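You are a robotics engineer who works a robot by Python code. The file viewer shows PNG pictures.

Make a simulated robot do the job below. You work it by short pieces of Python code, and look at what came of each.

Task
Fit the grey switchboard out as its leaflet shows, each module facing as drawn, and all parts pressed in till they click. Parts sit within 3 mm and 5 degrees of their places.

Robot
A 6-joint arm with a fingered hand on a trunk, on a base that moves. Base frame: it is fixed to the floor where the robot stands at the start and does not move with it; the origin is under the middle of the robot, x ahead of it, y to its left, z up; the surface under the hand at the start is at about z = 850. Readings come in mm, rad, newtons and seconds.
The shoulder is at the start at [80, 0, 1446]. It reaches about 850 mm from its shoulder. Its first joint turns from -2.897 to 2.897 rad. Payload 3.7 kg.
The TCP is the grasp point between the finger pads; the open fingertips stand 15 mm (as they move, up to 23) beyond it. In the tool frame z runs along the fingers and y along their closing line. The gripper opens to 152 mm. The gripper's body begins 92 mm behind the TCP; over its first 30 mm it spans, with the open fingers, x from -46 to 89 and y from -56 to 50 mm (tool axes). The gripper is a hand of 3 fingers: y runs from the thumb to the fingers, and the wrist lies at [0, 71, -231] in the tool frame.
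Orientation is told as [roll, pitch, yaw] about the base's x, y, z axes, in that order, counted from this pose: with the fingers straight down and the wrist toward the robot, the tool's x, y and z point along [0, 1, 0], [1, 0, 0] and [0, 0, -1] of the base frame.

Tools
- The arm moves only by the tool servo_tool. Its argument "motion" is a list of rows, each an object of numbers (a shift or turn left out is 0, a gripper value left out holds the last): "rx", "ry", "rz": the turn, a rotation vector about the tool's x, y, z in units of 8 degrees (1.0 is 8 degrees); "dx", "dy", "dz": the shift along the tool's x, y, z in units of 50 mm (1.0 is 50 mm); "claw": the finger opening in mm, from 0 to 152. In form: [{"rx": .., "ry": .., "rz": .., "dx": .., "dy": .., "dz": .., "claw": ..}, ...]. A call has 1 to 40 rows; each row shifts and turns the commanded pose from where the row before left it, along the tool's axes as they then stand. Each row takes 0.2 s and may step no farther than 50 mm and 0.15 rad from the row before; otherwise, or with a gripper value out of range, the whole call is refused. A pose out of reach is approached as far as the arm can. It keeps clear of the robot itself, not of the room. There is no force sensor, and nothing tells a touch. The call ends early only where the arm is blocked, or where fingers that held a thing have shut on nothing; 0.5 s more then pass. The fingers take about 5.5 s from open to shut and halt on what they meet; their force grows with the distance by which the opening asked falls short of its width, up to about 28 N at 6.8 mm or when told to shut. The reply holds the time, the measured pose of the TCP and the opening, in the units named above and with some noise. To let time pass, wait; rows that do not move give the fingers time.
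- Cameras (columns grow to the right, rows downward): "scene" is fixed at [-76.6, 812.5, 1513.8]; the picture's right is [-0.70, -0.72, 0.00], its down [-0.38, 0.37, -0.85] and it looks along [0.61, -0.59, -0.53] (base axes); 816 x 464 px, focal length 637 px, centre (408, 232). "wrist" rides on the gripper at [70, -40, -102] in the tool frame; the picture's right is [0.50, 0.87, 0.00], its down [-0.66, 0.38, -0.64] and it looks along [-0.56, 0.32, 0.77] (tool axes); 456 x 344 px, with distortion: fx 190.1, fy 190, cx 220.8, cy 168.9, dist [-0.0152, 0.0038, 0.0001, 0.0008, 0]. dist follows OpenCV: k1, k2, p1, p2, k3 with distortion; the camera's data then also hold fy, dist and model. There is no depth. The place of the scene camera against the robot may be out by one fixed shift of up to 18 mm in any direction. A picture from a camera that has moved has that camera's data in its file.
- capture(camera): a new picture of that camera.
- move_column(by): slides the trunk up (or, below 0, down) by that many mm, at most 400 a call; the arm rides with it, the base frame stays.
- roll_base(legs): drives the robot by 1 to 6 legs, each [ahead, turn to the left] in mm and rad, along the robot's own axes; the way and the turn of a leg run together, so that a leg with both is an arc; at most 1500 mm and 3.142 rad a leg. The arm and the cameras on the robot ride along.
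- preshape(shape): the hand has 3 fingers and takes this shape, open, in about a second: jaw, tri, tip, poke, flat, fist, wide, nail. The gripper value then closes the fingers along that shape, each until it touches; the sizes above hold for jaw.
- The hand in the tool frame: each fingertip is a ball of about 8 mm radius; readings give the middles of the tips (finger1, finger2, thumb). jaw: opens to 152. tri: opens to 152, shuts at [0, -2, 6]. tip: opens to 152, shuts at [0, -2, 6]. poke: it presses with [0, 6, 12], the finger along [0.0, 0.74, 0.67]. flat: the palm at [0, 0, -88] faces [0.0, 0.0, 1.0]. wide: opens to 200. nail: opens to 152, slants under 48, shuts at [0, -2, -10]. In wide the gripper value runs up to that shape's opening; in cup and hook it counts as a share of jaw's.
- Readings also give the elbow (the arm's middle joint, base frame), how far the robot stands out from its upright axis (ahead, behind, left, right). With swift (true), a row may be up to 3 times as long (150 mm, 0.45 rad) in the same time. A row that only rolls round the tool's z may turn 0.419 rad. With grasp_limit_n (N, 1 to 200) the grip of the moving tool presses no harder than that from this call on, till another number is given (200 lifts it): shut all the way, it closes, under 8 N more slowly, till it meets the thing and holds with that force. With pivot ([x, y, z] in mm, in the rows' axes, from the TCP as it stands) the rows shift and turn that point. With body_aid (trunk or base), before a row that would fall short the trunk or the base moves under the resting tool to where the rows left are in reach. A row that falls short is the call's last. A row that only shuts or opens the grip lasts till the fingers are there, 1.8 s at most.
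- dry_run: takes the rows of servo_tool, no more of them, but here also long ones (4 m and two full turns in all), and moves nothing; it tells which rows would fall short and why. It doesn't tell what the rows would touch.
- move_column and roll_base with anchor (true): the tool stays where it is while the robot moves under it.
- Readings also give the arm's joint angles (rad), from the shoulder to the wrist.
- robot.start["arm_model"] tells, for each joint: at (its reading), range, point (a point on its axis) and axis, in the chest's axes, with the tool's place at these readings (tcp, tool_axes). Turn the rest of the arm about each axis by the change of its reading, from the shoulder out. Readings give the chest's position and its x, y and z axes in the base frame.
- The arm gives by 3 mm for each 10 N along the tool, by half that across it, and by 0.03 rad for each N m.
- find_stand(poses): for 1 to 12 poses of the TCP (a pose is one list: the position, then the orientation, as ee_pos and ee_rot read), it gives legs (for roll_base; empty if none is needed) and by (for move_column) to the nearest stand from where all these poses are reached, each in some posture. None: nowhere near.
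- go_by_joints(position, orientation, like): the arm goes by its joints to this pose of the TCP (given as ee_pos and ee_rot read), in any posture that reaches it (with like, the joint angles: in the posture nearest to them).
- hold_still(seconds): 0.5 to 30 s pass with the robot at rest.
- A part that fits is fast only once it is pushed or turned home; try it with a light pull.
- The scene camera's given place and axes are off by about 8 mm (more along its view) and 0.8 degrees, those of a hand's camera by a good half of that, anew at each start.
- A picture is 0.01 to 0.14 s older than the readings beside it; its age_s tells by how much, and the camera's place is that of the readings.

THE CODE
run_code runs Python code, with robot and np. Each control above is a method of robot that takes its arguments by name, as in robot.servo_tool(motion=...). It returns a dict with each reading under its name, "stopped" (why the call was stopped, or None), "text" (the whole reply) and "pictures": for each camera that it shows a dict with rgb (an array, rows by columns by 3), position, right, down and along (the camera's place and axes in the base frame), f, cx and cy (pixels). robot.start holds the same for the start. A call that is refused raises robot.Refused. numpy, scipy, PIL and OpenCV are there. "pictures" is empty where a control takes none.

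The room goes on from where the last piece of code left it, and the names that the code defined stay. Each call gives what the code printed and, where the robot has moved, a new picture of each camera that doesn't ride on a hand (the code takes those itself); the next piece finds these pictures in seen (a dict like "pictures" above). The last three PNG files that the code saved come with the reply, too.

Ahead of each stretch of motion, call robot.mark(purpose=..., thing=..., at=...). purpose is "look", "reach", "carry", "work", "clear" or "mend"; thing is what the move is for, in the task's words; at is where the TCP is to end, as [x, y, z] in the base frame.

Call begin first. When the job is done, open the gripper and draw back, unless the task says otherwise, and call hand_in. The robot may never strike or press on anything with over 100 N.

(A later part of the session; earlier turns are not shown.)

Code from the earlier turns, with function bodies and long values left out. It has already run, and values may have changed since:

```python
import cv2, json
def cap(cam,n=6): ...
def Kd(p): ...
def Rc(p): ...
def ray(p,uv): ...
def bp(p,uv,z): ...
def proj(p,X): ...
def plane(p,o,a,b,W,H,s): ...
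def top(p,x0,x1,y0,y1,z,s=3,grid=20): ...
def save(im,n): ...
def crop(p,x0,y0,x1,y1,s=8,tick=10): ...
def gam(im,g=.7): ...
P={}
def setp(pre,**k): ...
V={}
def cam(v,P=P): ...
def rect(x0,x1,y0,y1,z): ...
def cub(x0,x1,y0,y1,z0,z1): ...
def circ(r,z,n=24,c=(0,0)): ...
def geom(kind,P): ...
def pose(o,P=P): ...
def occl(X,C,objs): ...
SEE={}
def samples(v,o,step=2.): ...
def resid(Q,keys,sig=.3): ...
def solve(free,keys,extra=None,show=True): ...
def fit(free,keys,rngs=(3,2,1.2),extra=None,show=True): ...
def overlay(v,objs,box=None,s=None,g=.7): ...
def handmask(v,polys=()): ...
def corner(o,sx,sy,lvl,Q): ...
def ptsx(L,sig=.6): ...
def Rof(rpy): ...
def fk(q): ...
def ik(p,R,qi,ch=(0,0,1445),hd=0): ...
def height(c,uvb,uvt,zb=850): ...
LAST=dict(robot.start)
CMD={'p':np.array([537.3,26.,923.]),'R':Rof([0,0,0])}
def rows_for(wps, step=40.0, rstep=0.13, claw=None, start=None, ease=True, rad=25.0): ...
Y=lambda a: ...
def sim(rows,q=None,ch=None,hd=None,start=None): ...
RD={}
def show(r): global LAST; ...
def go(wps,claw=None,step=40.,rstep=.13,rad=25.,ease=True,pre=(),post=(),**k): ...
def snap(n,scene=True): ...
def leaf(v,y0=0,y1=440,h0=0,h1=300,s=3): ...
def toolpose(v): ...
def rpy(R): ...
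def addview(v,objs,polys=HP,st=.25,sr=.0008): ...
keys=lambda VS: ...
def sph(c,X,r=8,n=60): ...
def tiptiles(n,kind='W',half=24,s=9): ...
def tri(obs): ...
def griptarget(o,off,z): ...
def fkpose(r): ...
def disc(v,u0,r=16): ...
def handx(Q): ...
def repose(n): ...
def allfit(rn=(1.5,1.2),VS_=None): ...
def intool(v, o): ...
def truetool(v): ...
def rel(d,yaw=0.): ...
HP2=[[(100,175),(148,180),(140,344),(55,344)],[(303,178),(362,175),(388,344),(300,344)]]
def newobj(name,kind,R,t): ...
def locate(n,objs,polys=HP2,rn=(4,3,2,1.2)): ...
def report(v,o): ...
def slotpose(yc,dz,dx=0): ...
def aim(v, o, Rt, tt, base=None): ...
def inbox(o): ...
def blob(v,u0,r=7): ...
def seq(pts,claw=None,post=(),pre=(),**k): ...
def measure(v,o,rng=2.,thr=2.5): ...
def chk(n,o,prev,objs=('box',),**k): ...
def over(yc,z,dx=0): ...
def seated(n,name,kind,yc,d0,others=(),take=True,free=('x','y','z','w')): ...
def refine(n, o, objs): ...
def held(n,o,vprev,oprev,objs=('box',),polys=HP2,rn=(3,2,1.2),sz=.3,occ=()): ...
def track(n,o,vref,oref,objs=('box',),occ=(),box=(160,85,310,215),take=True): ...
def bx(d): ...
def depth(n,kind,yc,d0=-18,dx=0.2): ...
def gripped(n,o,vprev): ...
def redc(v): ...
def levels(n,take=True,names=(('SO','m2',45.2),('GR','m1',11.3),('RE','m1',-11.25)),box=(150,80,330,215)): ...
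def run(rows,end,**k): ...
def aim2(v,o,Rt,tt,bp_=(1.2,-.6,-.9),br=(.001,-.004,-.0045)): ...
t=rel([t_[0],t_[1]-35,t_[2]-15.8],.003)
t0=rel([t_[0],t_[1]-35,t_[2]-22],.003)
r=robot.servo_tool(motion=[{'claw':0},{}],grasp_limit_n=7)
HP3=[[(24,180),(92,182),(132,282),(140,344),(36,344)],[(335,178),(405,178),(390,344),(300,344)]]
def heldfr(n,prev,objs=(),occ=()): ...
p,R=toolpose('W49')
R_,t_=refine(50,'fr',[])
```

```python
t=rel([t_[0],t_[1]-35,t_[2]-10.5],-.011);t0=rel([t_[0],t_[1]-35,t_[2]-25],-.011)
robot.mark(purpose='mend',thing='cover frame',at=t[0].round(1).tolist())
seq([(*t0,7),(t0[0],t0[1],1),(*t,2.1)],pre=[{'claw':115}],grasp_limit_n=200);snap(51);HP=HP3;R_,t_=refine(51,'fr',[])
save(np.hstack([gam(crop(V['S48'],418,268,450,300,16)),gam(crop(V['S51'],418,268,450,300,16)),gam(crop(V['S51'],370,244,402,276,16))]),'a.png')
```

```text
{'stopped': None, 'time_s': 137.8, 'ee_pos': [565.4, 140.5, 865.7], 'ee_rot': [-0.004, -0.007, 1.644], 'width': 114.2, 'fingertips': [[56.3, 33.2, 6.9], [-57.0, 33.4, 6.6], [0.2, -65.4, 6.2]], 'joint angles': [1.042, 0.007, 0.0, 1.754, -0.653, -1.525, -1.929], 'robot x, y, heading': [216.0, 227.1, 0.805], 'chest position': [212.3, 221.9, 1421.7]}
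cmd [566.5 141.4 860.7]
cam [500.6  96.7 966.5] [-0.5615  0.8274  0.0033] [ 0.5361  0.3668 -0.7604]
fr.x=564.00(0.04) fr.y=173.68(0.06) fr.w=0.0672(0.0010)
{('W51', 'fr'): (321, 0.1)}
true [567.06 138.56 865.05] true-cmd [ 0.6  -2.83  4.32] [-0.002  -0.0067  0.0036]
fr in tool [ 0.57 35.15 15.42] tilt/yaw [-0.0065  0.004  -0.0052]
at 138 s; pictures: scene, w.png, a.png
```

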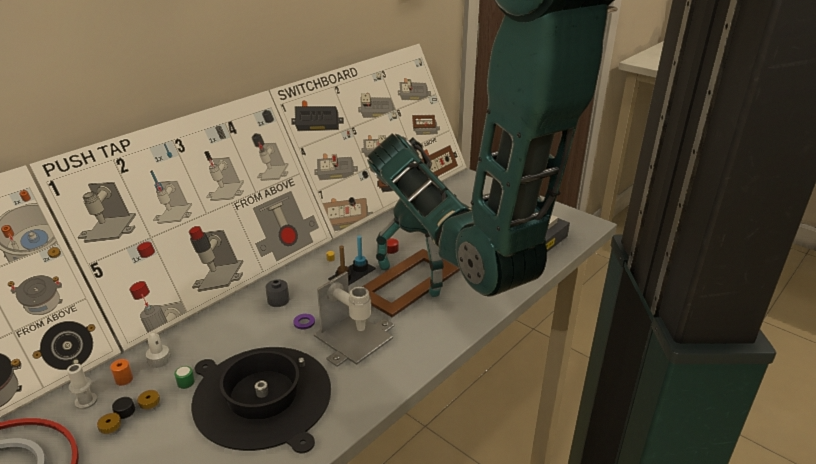

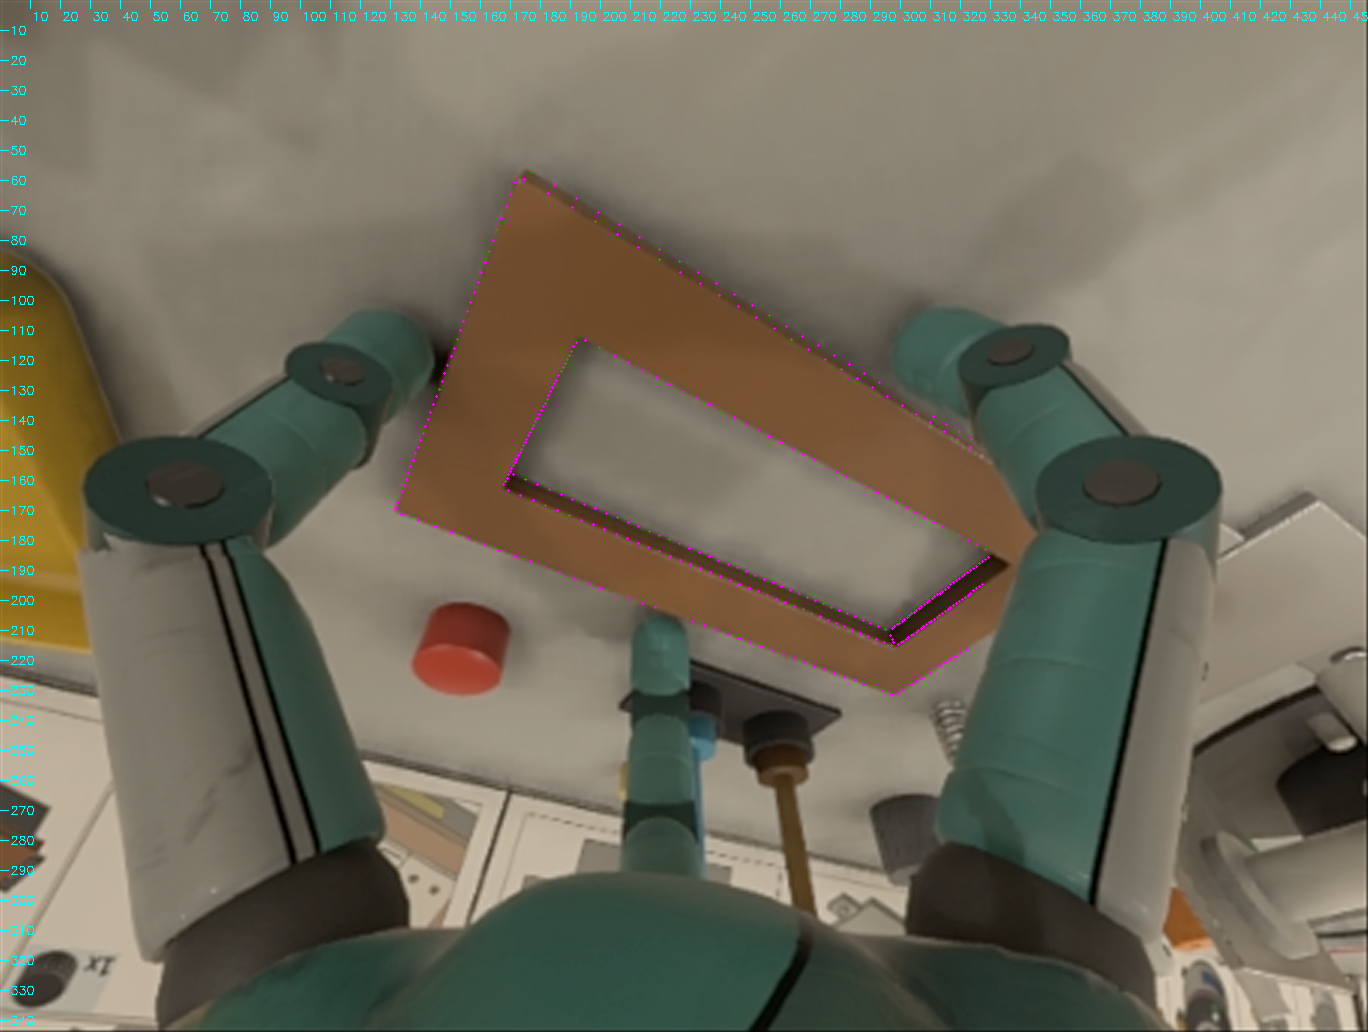

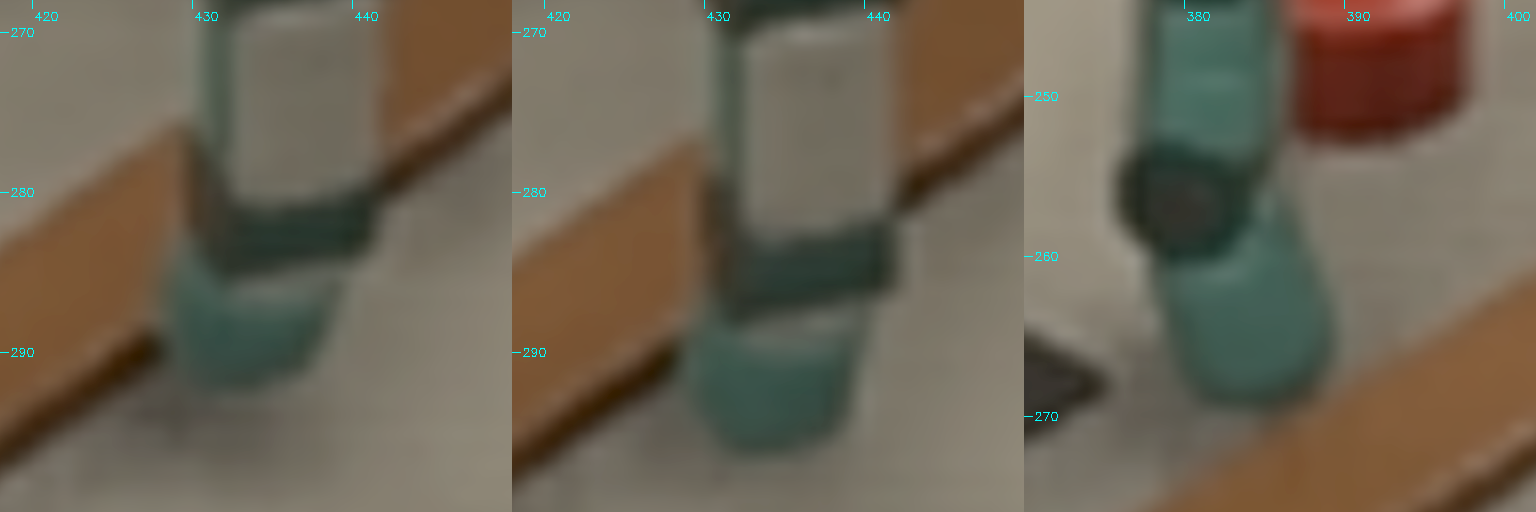

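```python
t0=rel([0,-2,-6]);t1=rel([.4,-6.8,-6]);t=rel([.4,-6.8,-2.3])
seq([(*t0,7),(*t1,5),(*t,2)],post=[{},{'claw':92},{},{},{}],grasp_limit_n=14);snap(52);R_,t_=refine(52,'fr',[])
save(overlay('W52',['fr'],(90,40,390,260),4.5),'w.png')
```

```text
{'stopped': None, 'time_s': 140.3, 'ee_pos': [566.9, 134.8, 867.2], 'ee_rot': [-0.001, -0.004, 1.642], 'width': 95.4, 'fingertips': [[50.7, 29.3, 6.3], [-51.0, 29.7, 5.4], [-0.5, -52.9, 6.6]], 'joint angles': [1.063, 0.012, 0.0, 1.751, -0.651, -1.513, -1.944], 'robot x, y, heading': [216.0, 227.1, 0.805], 'chest position': [212.6, 223.6, 1421.8]}
cmd [566.5 134.6 863. ]
cam [500.1  89.5 966.6] [-0.5602  0.8283  0.0011] [ 0.5349  0.3627 -0.7631]
fr.x=563.98(0.05) fr.y=173.72(0.08) fr.w=0.0680(0.0010)
{('W52', 'fr'): (274, 0.1)}
true [566.81 131.53 865.7 ] true-cmd [ 0.29 -3.05  2.66] [-0.0008 -0.0031  0.0014]
fr in tool [-0.09 42.23 15.96] tilt/yaw [-0.0029  0.0027 -0.0023]
at 140 s; pictures: scene, w.png
```

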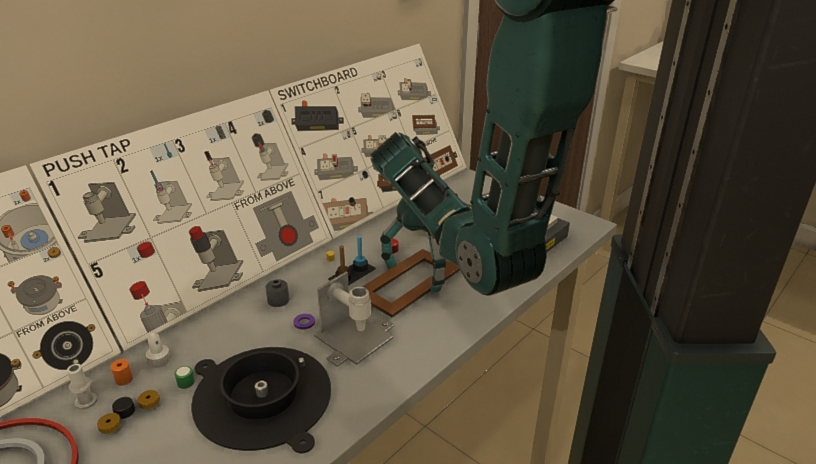

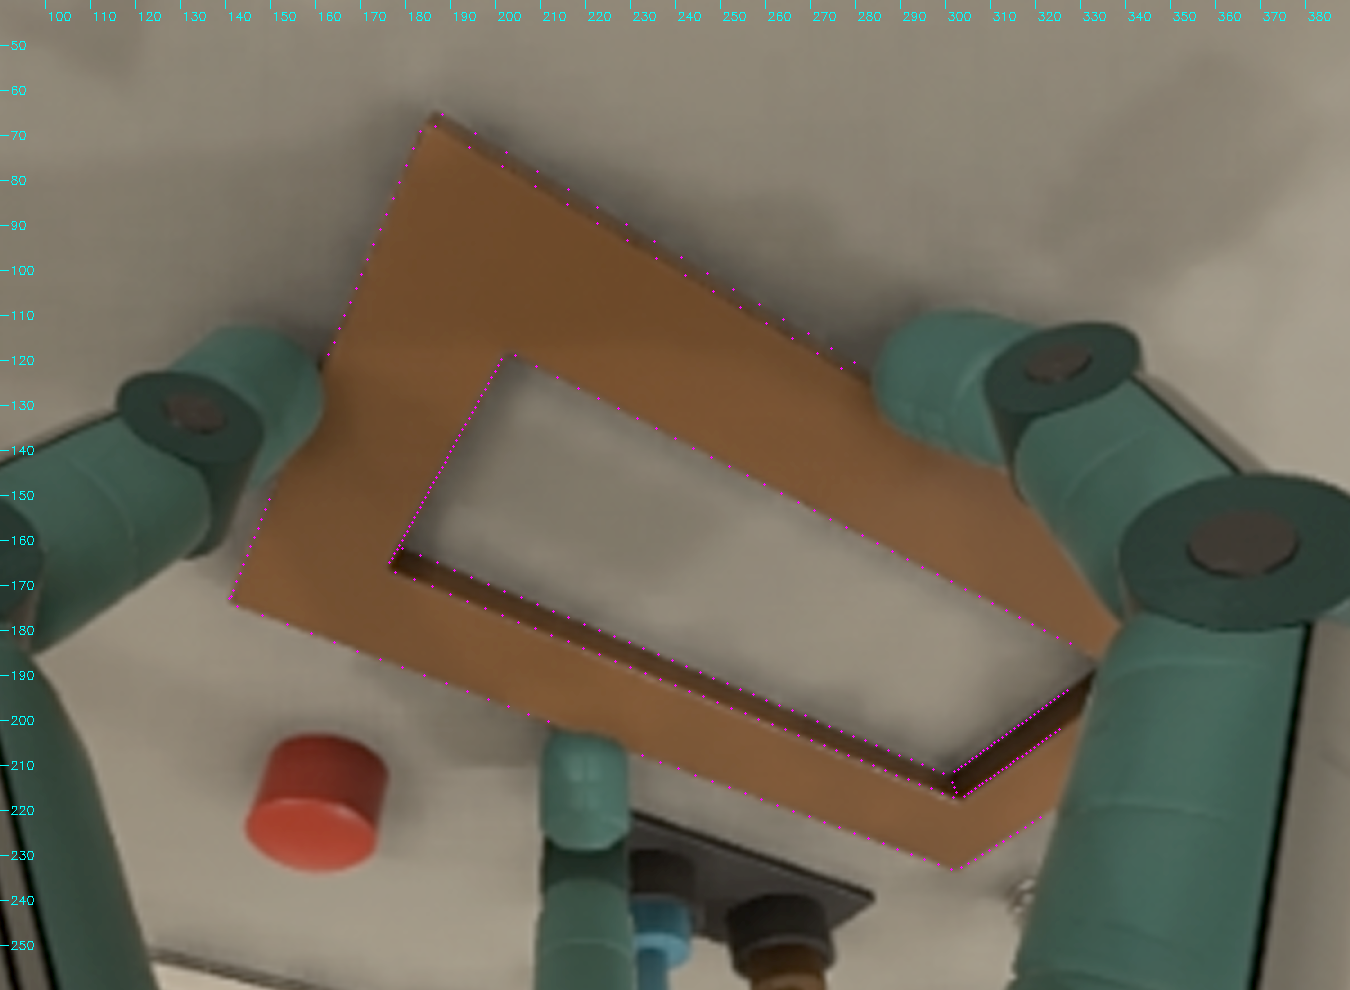

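```python
newobj('fr52','frame',*pose('fr'))
seq([(CMD['p']+[0,0,9],None,2.3)]);snap(53);heldfr(53,52)
save(np.hstack([gam(crop(V[v],355,235,465,325,7)) for v in('S52','S53')]),'a.png')
```

```text
{'stopped': None, 'time_s': 141.6, 'ee_pos': [566.6, 133.0, 870.9], 'ee_rot': [-0.002, 0.002, 1.644], 'width': 81.8, 'fingertips': [[46.3, 26.9, 5.7], [-45.0, 27.1, 5.9], [0.0, -44.0, 4.6]], 'joint angles': [1.061, 0.01, 0.0, 1.775, -0.656, -1.531, -1.957], 'robot x, y, heading': [216.0, 227.1, 0.805], 'chest position': [214.1, 223.5, 1421.7]}
cmd [566.5 134.6 872. ]
cam [498.8  89.  974.5] [-0.5601  0.8285 -0.0015] [ 0.5329  0.3589 -0.7663]
fr53.x=563.69(0.45) fr53.y=176.39(0.19) fr53.z=854.00(0.74) fr53.r=0.0138(0.0060) fr53.p=-0.1202(0.0108) fr53.w=0.0748(0.0034)
{('W53', 'fr53'): (136, 0.11)}
fr53 in tool [-0.41 42.8  17.7 ] tilt/yaw [ 0.0153 -0.1191  0.0027]
fr53 in box (bottom centre, z over top) [ 89.55 235.67 -26.79] [ 0.0138 -0.1202  0.006 ]
true [566.33 133.7  871.76] true-cmd [-0.2  -0.88 -0.28] [0.001  0.0013 0.0031]
at 142 s; pictures: scene, w.png, a.png
```

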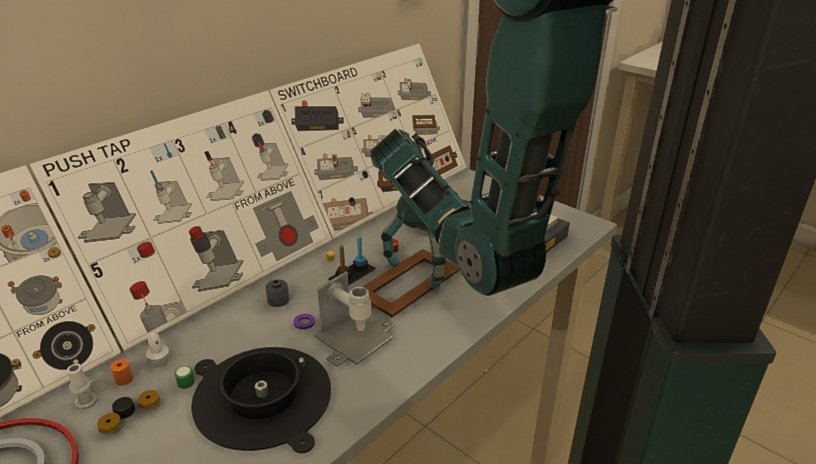

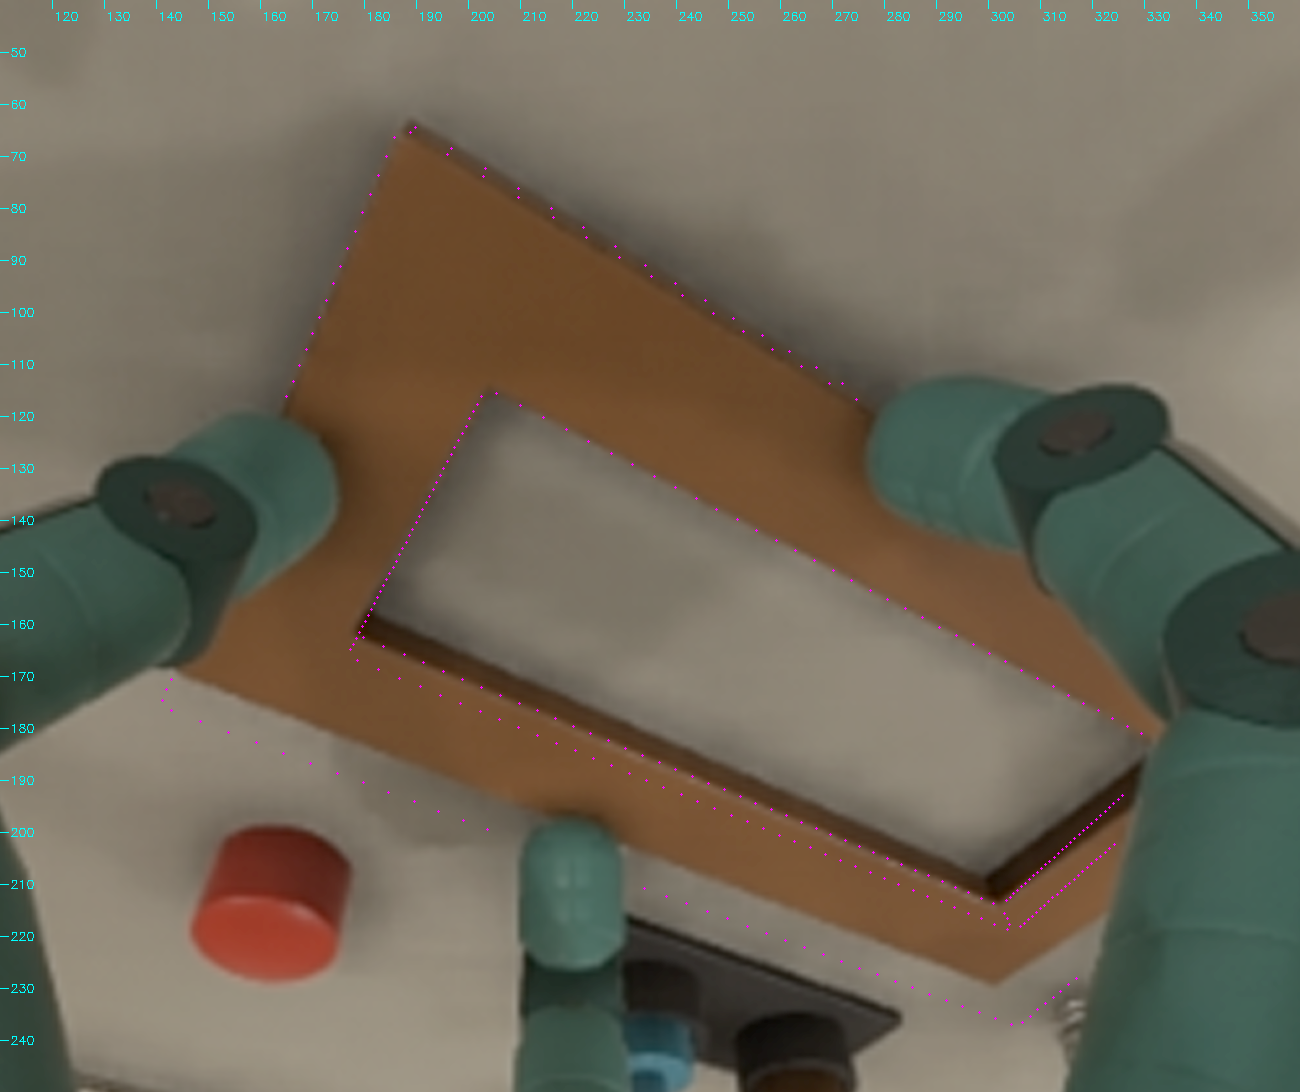

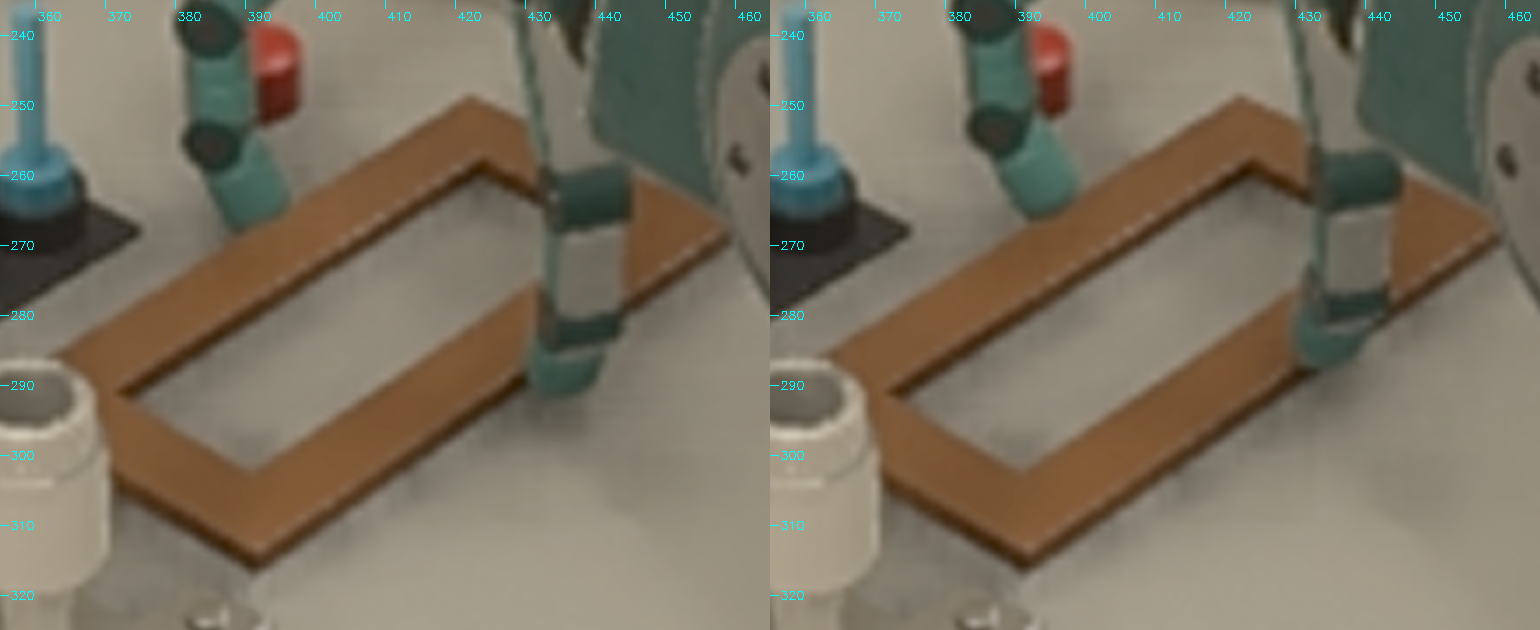

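```python
robot.mark(purpose='mend',thing='cover frame',at=[548,130,890])
go([((548,130,890),None)],step=14)
r=robot.preshape(shape='nail');show(r)
r=robot.servo_tool(motion=[{'claw':46},{}],grasp_limit_n=200);show(r);snap(54)
save(gam(crop(V['S54'],365,205,465,305,10)),'a.png')
```

```text
{'stopped': None, 'time_s': 142.7, 'ee_pos': [549.4, 129.9, 887.9], 'ee_rot': [-0.002, 0.0, 1.644], 'width': 91.4, 'fingertips': [[46.9, 27.7, 6.4], [-47.1, 27.4, 5.9], [-0.4, -54.0, 6.8]], 'joint angles': [1.093, -0.03, 0.0, 1.887, -0.646, -1.569, -2.025], 'robot x, y, heading': [216.0, 227.1, 0.805], 'chest position': [214.3, 223.4, 1421.7]}
cmd [548. 130. 890.]
{'stopped': None, 'time_s': 143.6, 'ee_pos': [549.5, 130.2, 887.9], 'ee_rot': [-0.002, 0.0, 1.644], 'width': 145.7, 'fingertips': [[71.9, 42.1, 6.8], [-71.5, 41.4, 6.6], [-0.4, -83.5, 6.7]], 'joint angles': [1.091, -0.03, 0.0, 1.885, -0.646, -1.571, -2.023], 'robot x, y, heading': [216.0, 227.1, 0.805], 'chest position': [214.0, 223.4, 1421.7]}
{'stopped': None, 'time_s': 146.2, 'ee_pos': [549.5, 130.2, 887.9], 'ee_rot': [-0.002, 0.0, 1.644], 'width': 47.5, 'fingertips': [[27.2, 16.1, -9.6], [-27.2, 14.7, -10.1], [-0.3, -31.6, -9.1]], 'joint angles': [1.091, -0.03, 0.0, 1.885, -0.646, -1.571, -2.023], 'robot x, y, heading': [216.0, 227.1, 0.805], 'chest position': [214.0, 223.4, 1421.7]}
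cam [481.6  84.5 990.2] [-0.5606  0.828  -0.0016] [ 0.5336  0.3598 -0.7654]
at 146 s; pictures: scene, w.png, a.png
```

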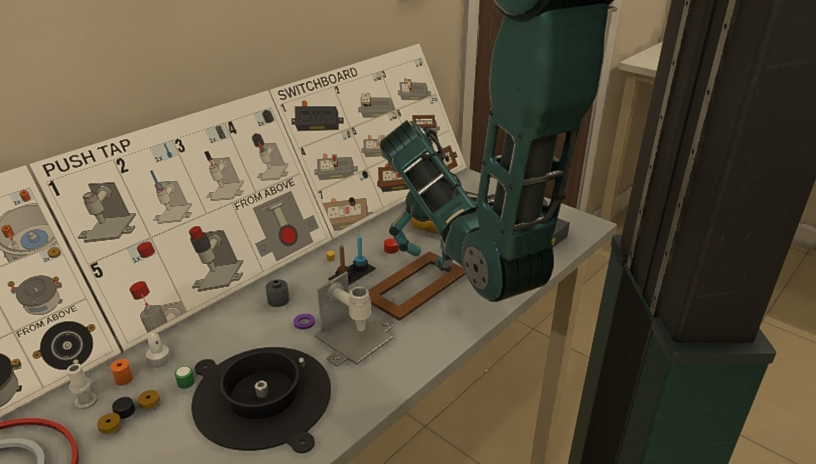

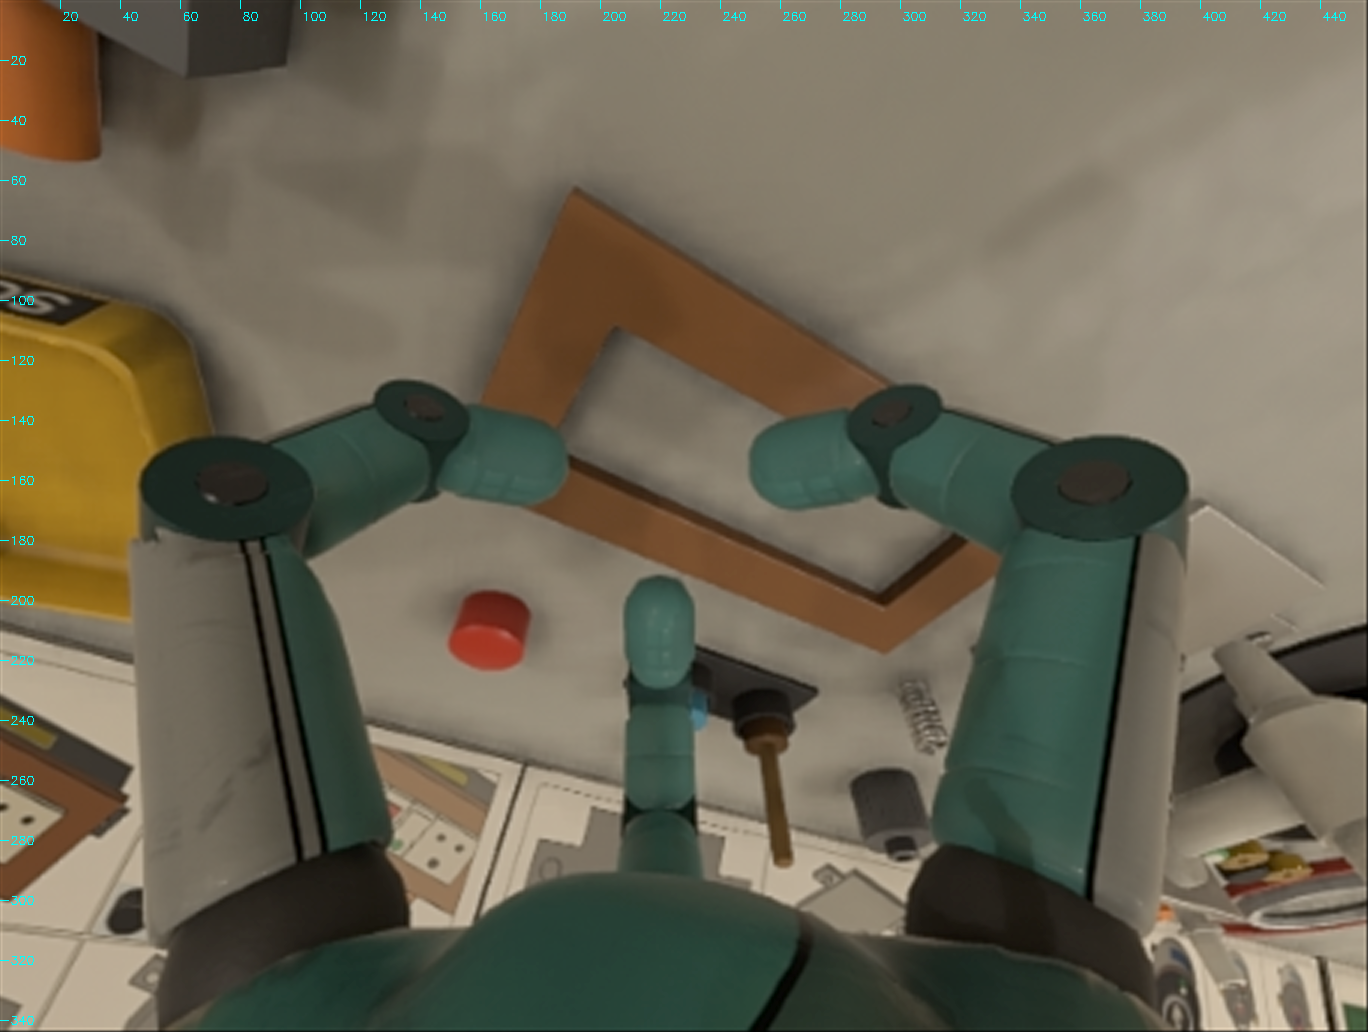

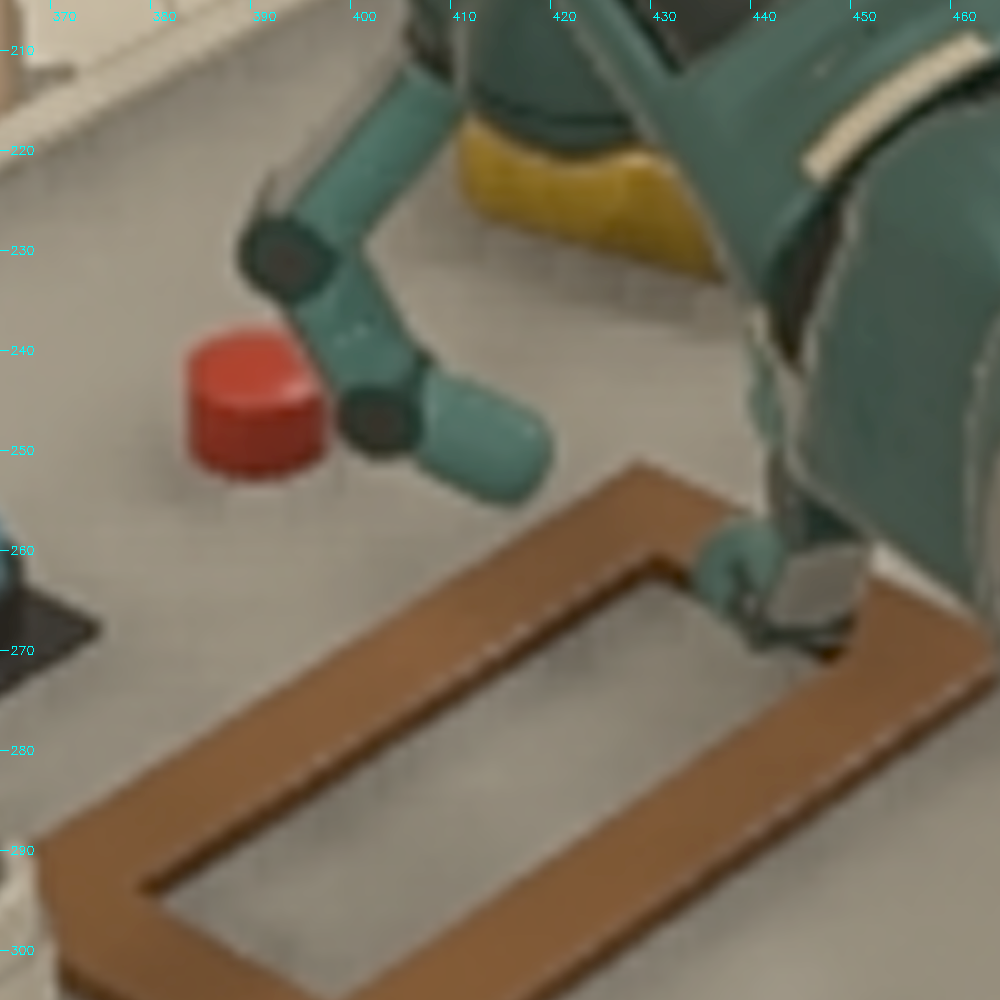

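```python
repose(54);addview('W54',['fr','box'],HP3);addview('S54',['fr']);handmask('S54',[[(346,285),(369,285),(371,320),(346,320)]])
solve(['fr.'],[],ptsx([('W54','fr',-1,-1,'t',(190,64)),('W54','fr',1,1,'t',(295,217.5)),('W54','fr',1,1,'s',(295,202)),('S54','fr',1,-1,'t',(429,251))]))
fit(['fr.','W54.'],[('W54','fr'),('S54','fr'),('W54','box')],(3,2,1.2))
save(overlay('W54',['fr','box'],(0,0,456,344),3),'w.png');save(overlay('S54',['fr']),'a.png')
c=cam('W54');tp,tR=truetool('W54')
for u in((77,161),(141.5,135.5)):
    o=tR.T@(c['position']-tp);d=tR.T@ray(c,u);print((o+d*(10-o[0])/d[0]).round(1))
# side profile of finger 2 in its own plane
def prof(n,s=10):
    tp,tR=truetool('W%d'%n);f=np.array(RD[n][0]['fingertips'][1]);rad=tR@np.array([-.866,.5,0]);X=tp+tR@f
    im=gam(plane(cam('S%d'%n),X+rad*25+[0,0,25],-rad,[0,0,-1],45,45,s)).copy();cv2.circle(im,(25*s,25*s),8*s,(255,0,255),1);return im
save(np.hstack([prof(n) for n in(46,2,35,54)]),'b.png')
```

```text
fr.x=548.81(0.31) fr.y=173.64(0.30) fr.w=0.0679(0.0033)
{}
fr.x=549.21(0.08) fr.y=172.94(0.12) fr.w=0.0664(0.0011) W54.tx=-0.46(0.16) W54.ty=0.17(0.14) W54.tz=-0.38(0.10) W54.rx=-0.0002(0.0007) W54.ry=-0.0011(0.0006) W54.rz=-0.0002(0.0007)
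{('W54', 'fr'): (258, 0.1), ('S54', 'fr'): (255, 0.1), ('W54', 'box'): (26, 0.3)}
[ 10.  -67.6 -47.8]
[ 10.  -52.9 -16.5]
at 146 s; pictures: w.png, a.png, b.png
```

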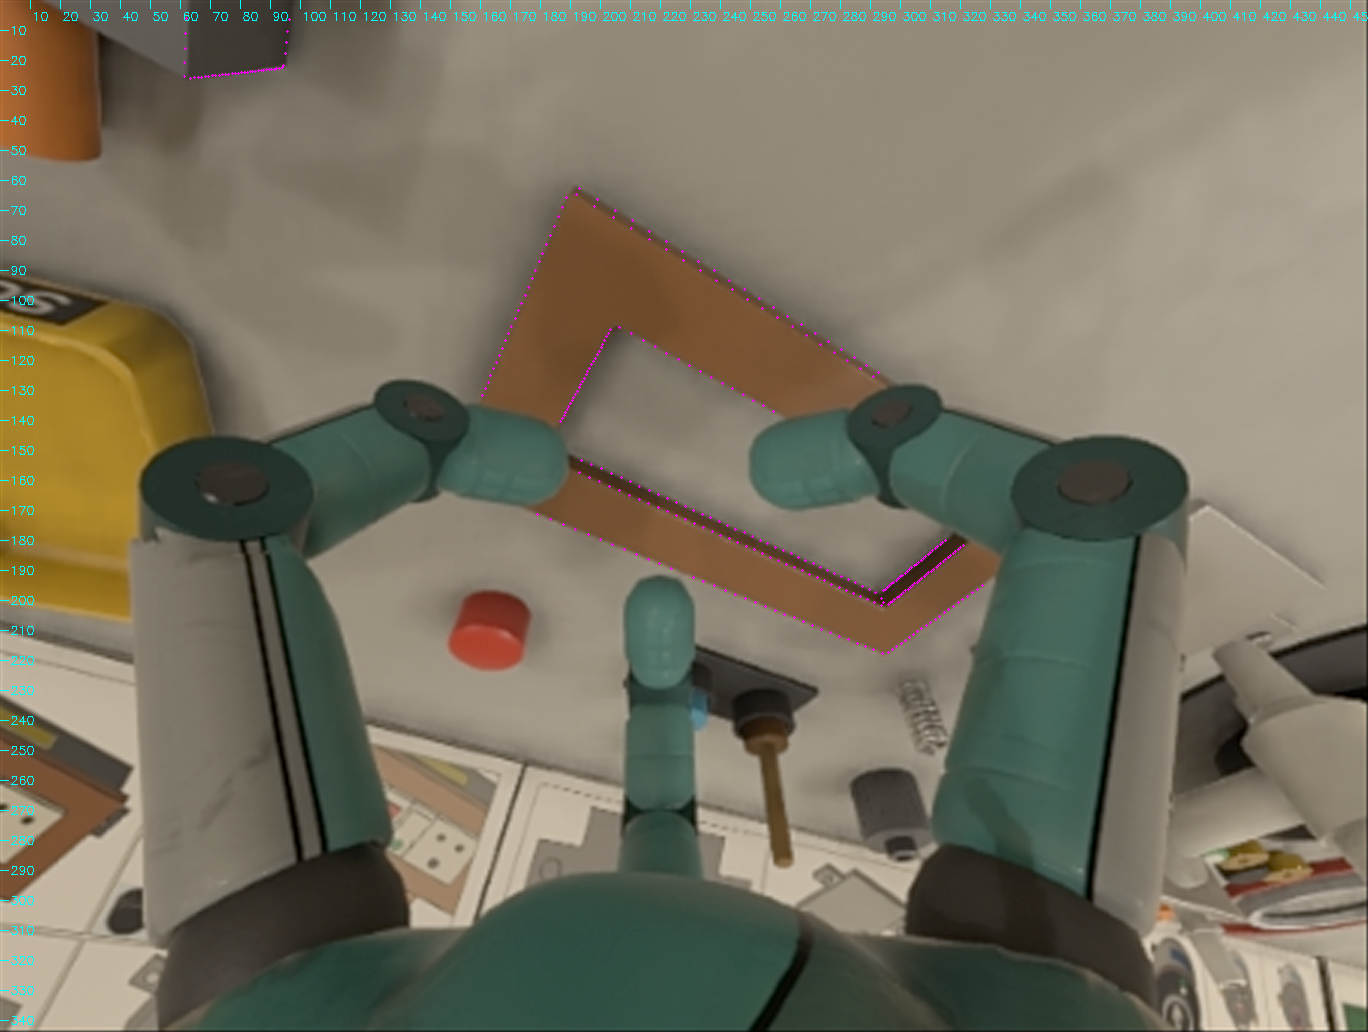

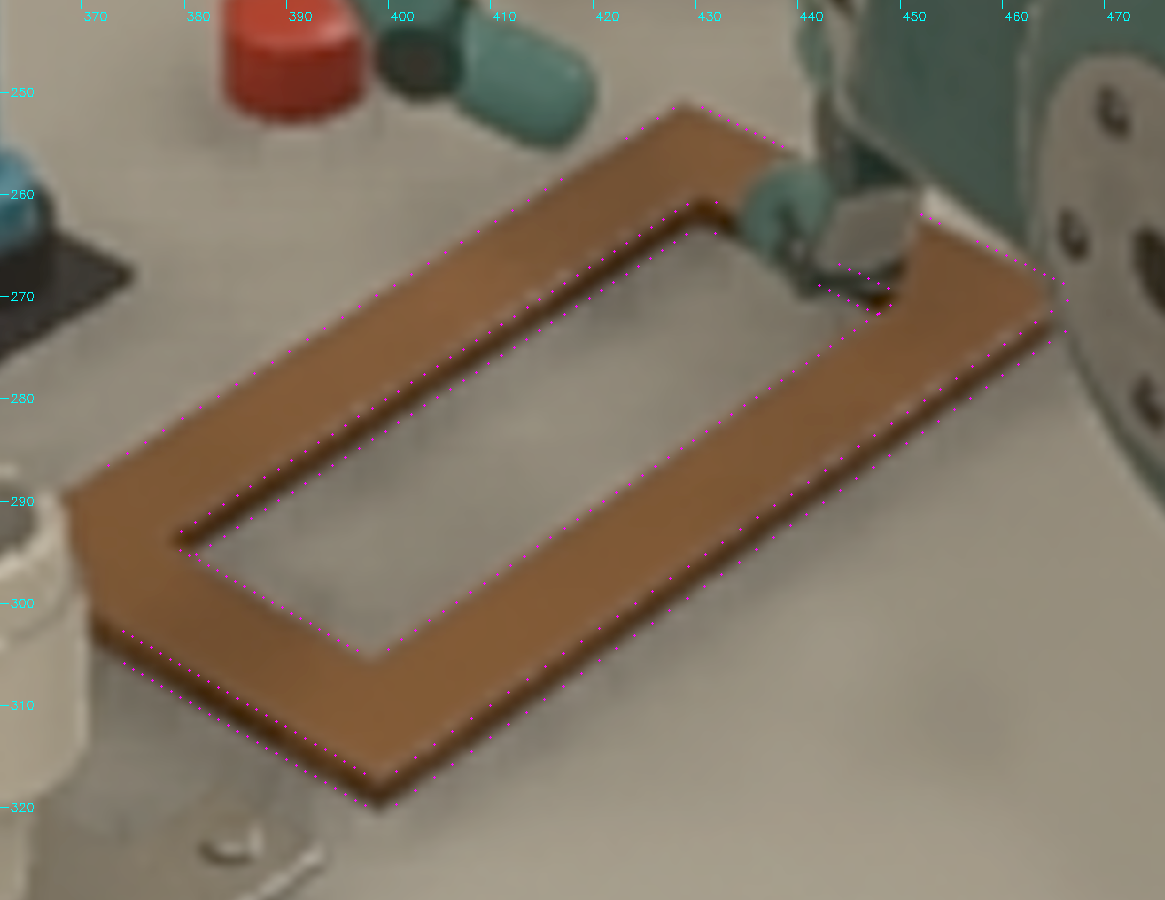

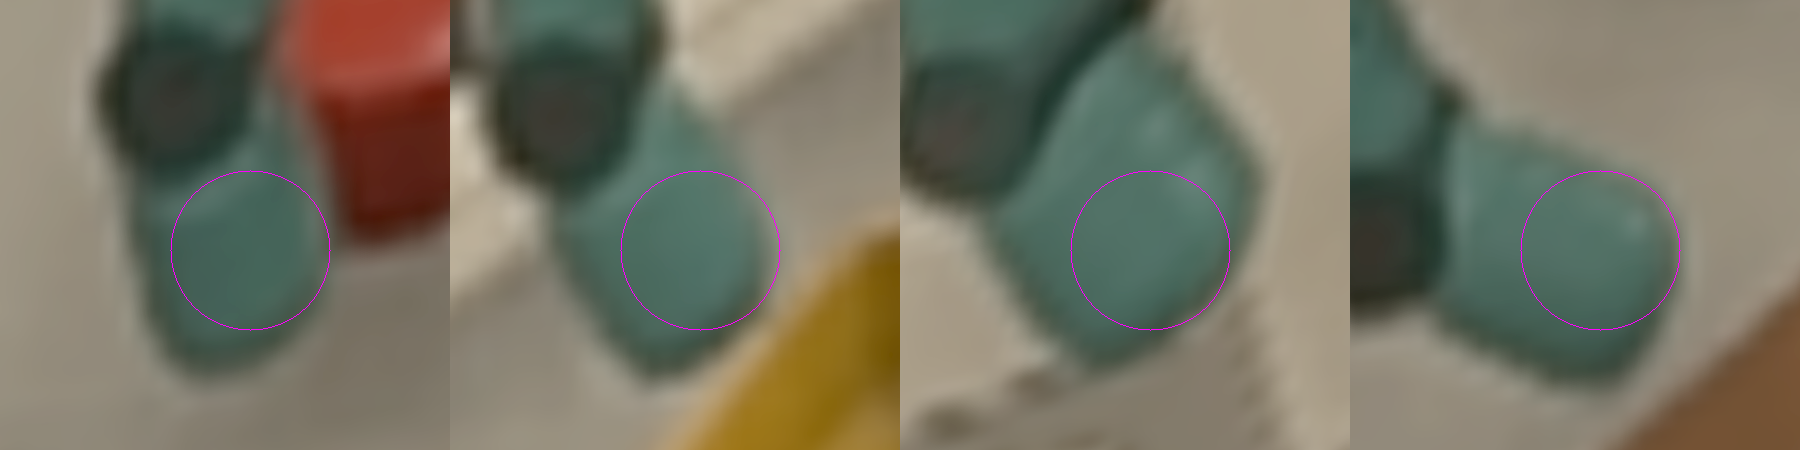

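```python
Rf,tf=pose('fr');tp,tR=truetool('W54');print(tp-CMD['p'],rpy(tR)-rpy(CMD['R']))
Rn=Y(np.radians(60)+P['fr.w']-.003);g=tf+Rf@[-42,0,1.7]-[1,0,0]
wp=[(g+[0,0,22],Rn),(g+[0,0,11],Rn)]
q_=slotpose(0,0,-41)[1]
rows=rows_for(wp+[(g,Rn),(g+[0,-10,45],Rn),(q_+[0,0,32],Rn),(q_+[0,0,14],Rn)],step=20,rad=5)[0];print(sim(rows));print(robot.dry_run(motion=rows)['text'][:200])
```

```text
[ 1.16070446 -0.52795241 -1.18724466] [0.00038451 0.00038377 0.00254794]
([(0, 1.89, -1.62), (0, 1.89, -1.7), (0, 1.88, -1.79), (0, 1.88, -1.87), (0, 1.84, -1.9), (0, 1.83, -1.89), (0, 1.9, -1.94), (0, 1.95, -1.96), (0, 1.95, -1.92), (0, 1.95, -1.87), (0, 1.94, -1.83), (0, 1.93, -1.79), (0, 1.92, -1.76), (0, 1.9, -1.72), (0, 1.88, -1.69), (0, 1.85, -1.65), (0, 1.82, -1.62), (0, 1.79, -1.59), (0, 1.75, -1.56), (0, 1.69, -1.52), (0, 1.66, -1.49)], array([ 1.73739441,  0.17327682,  0.        ,  1.65873131, -0.61209389,
       -1.48638863, -2.0995021 ]))
every row is in reach
fingertips at the last pose, as now bent (base frame): [[433.0, -41.0, 904.0], [481.0, -66.0, 904.0], [436.0, -96.0, 903.0]]
at 146 s; pictures: scene
```

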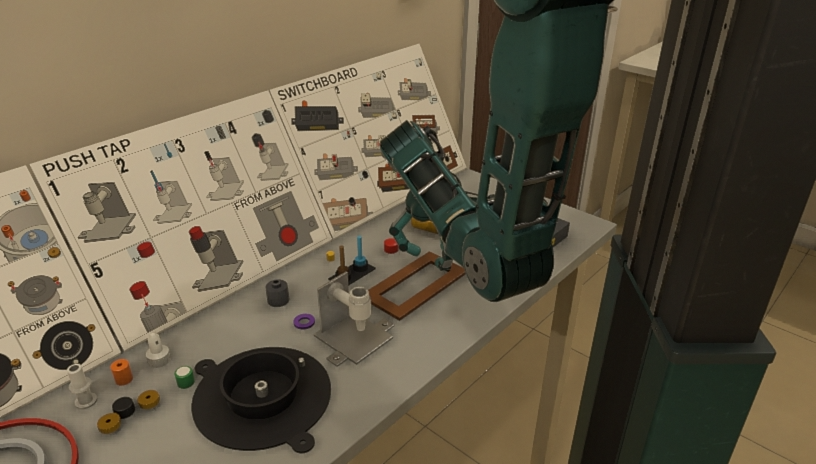

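```python
robot.mark(purpose='reach',thing='cover frame',at=g.round(1).tolist())
go(wp,step=20,rad=8);snap(55);R_,t_=refine(55,'fr',['box'])
tp,tR=truetool('W55');Rf,tf=pose('fr');d=Rf.T@(tp-tf);print('tcp in frame',d)
if abs(d[0]+42)<3:
    seq([(CMD['p']+Rf@[-42-d[0],0,-1.5-d[2]],None,2.5)]);snap(56);R_,t_=refine(56,'fr',['box']);tp,tR=truetool('W56');Rf,tf=pose('fr');print('tcp in frame',Rf.T@(tp-tf))
    save(gam(crop(V['S56'],375,230,485,330,10)),'a.png')
```

```text
{'stopped': None, 'time_s': 147.8, 'ee_pos': [505.4, 169.5, 861.0], 'ee_rot': [-0.003, 0.0, 1.109], 'width': 47.2, 'fingertips': [[27.2, 16.1, -9.6], [-26.9, 15.8, -9.4], [-0.8, -31.0, -9.2]], 'joint angles': [0.979, -0.079, 0.0, 1.836, -0.709, -1.895, -1.468], 'robot x, y, heading': [216.0, 227.1, 0.805], 'chest position': [214.0, 223.5, 1421.7]}
cmd [506.3 170.2 862.6]
cam [425.  166.  963.1] [-6.120e-02  9.981e-01 -9.000e-04] [ 0.6446  0.0388 -0.7636]
fr.x=549.22(0.07) fr.y=172.93(0.06) fr.w=0.0663(0.0016)
{('W55', 'fr'): (273, 0.15)}
true [506.02 169.77 862.11] true-cmd [-0.28 -0.38 -0.46] [-0.004   0.0004 -0.001 ]
fr in tool [-37.24  22.06  12.38] tilt/yaw [0.0023 0.0033 0.5275]
tcp in frame [-43.3195888   -0.29104502  12.24320176]
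{'stopped': None, 'time_s': 149.1, 'ee_pos': [507.8, 170.0, 849.6], 'ee_rot': [-0.003, -0.001, 1.113], 'width': 47.3, 'fingertips': [[27.2, 16.1, -9.6], [-26.5, 15.4, -10.1], [-0.8, -31.0, -9.2]], 'joint angles': [0.977, -0.075, 0.0, 1.782, -0.698, -1.855, -1.435], 'robot x, y, heading': [216.0, 227.1, 0.805], 'chest position': [214.0, 223.5, 1421.8]}
cmd [507.6 170.2 848.8]
cam [427.7 164.7 949.5] [-6.520e-02  9.978e-01  3.000e-04] [ 0.6442  0.0423 -0.7637]
fr.x=549.21(0.06) fr.y=172.93(0.08) fr.w=0.0651(0.0015)
{('W56', 'fr'): (241, 0.11)}
true [507.92 169.72 848.42] true-cmd [ 0.3  -0.52 -0.4 ] [-0.0039 -0.0007  0.0023]
fr in tool [-35.63  21.14  -1.29] tilt/yaw [0.0014 0.0038 0.5231]
tcp in frame [-41.41868908  -0.51439023  -1.44342351]
at 149 s; pictures: scene, w.png, a.png
```

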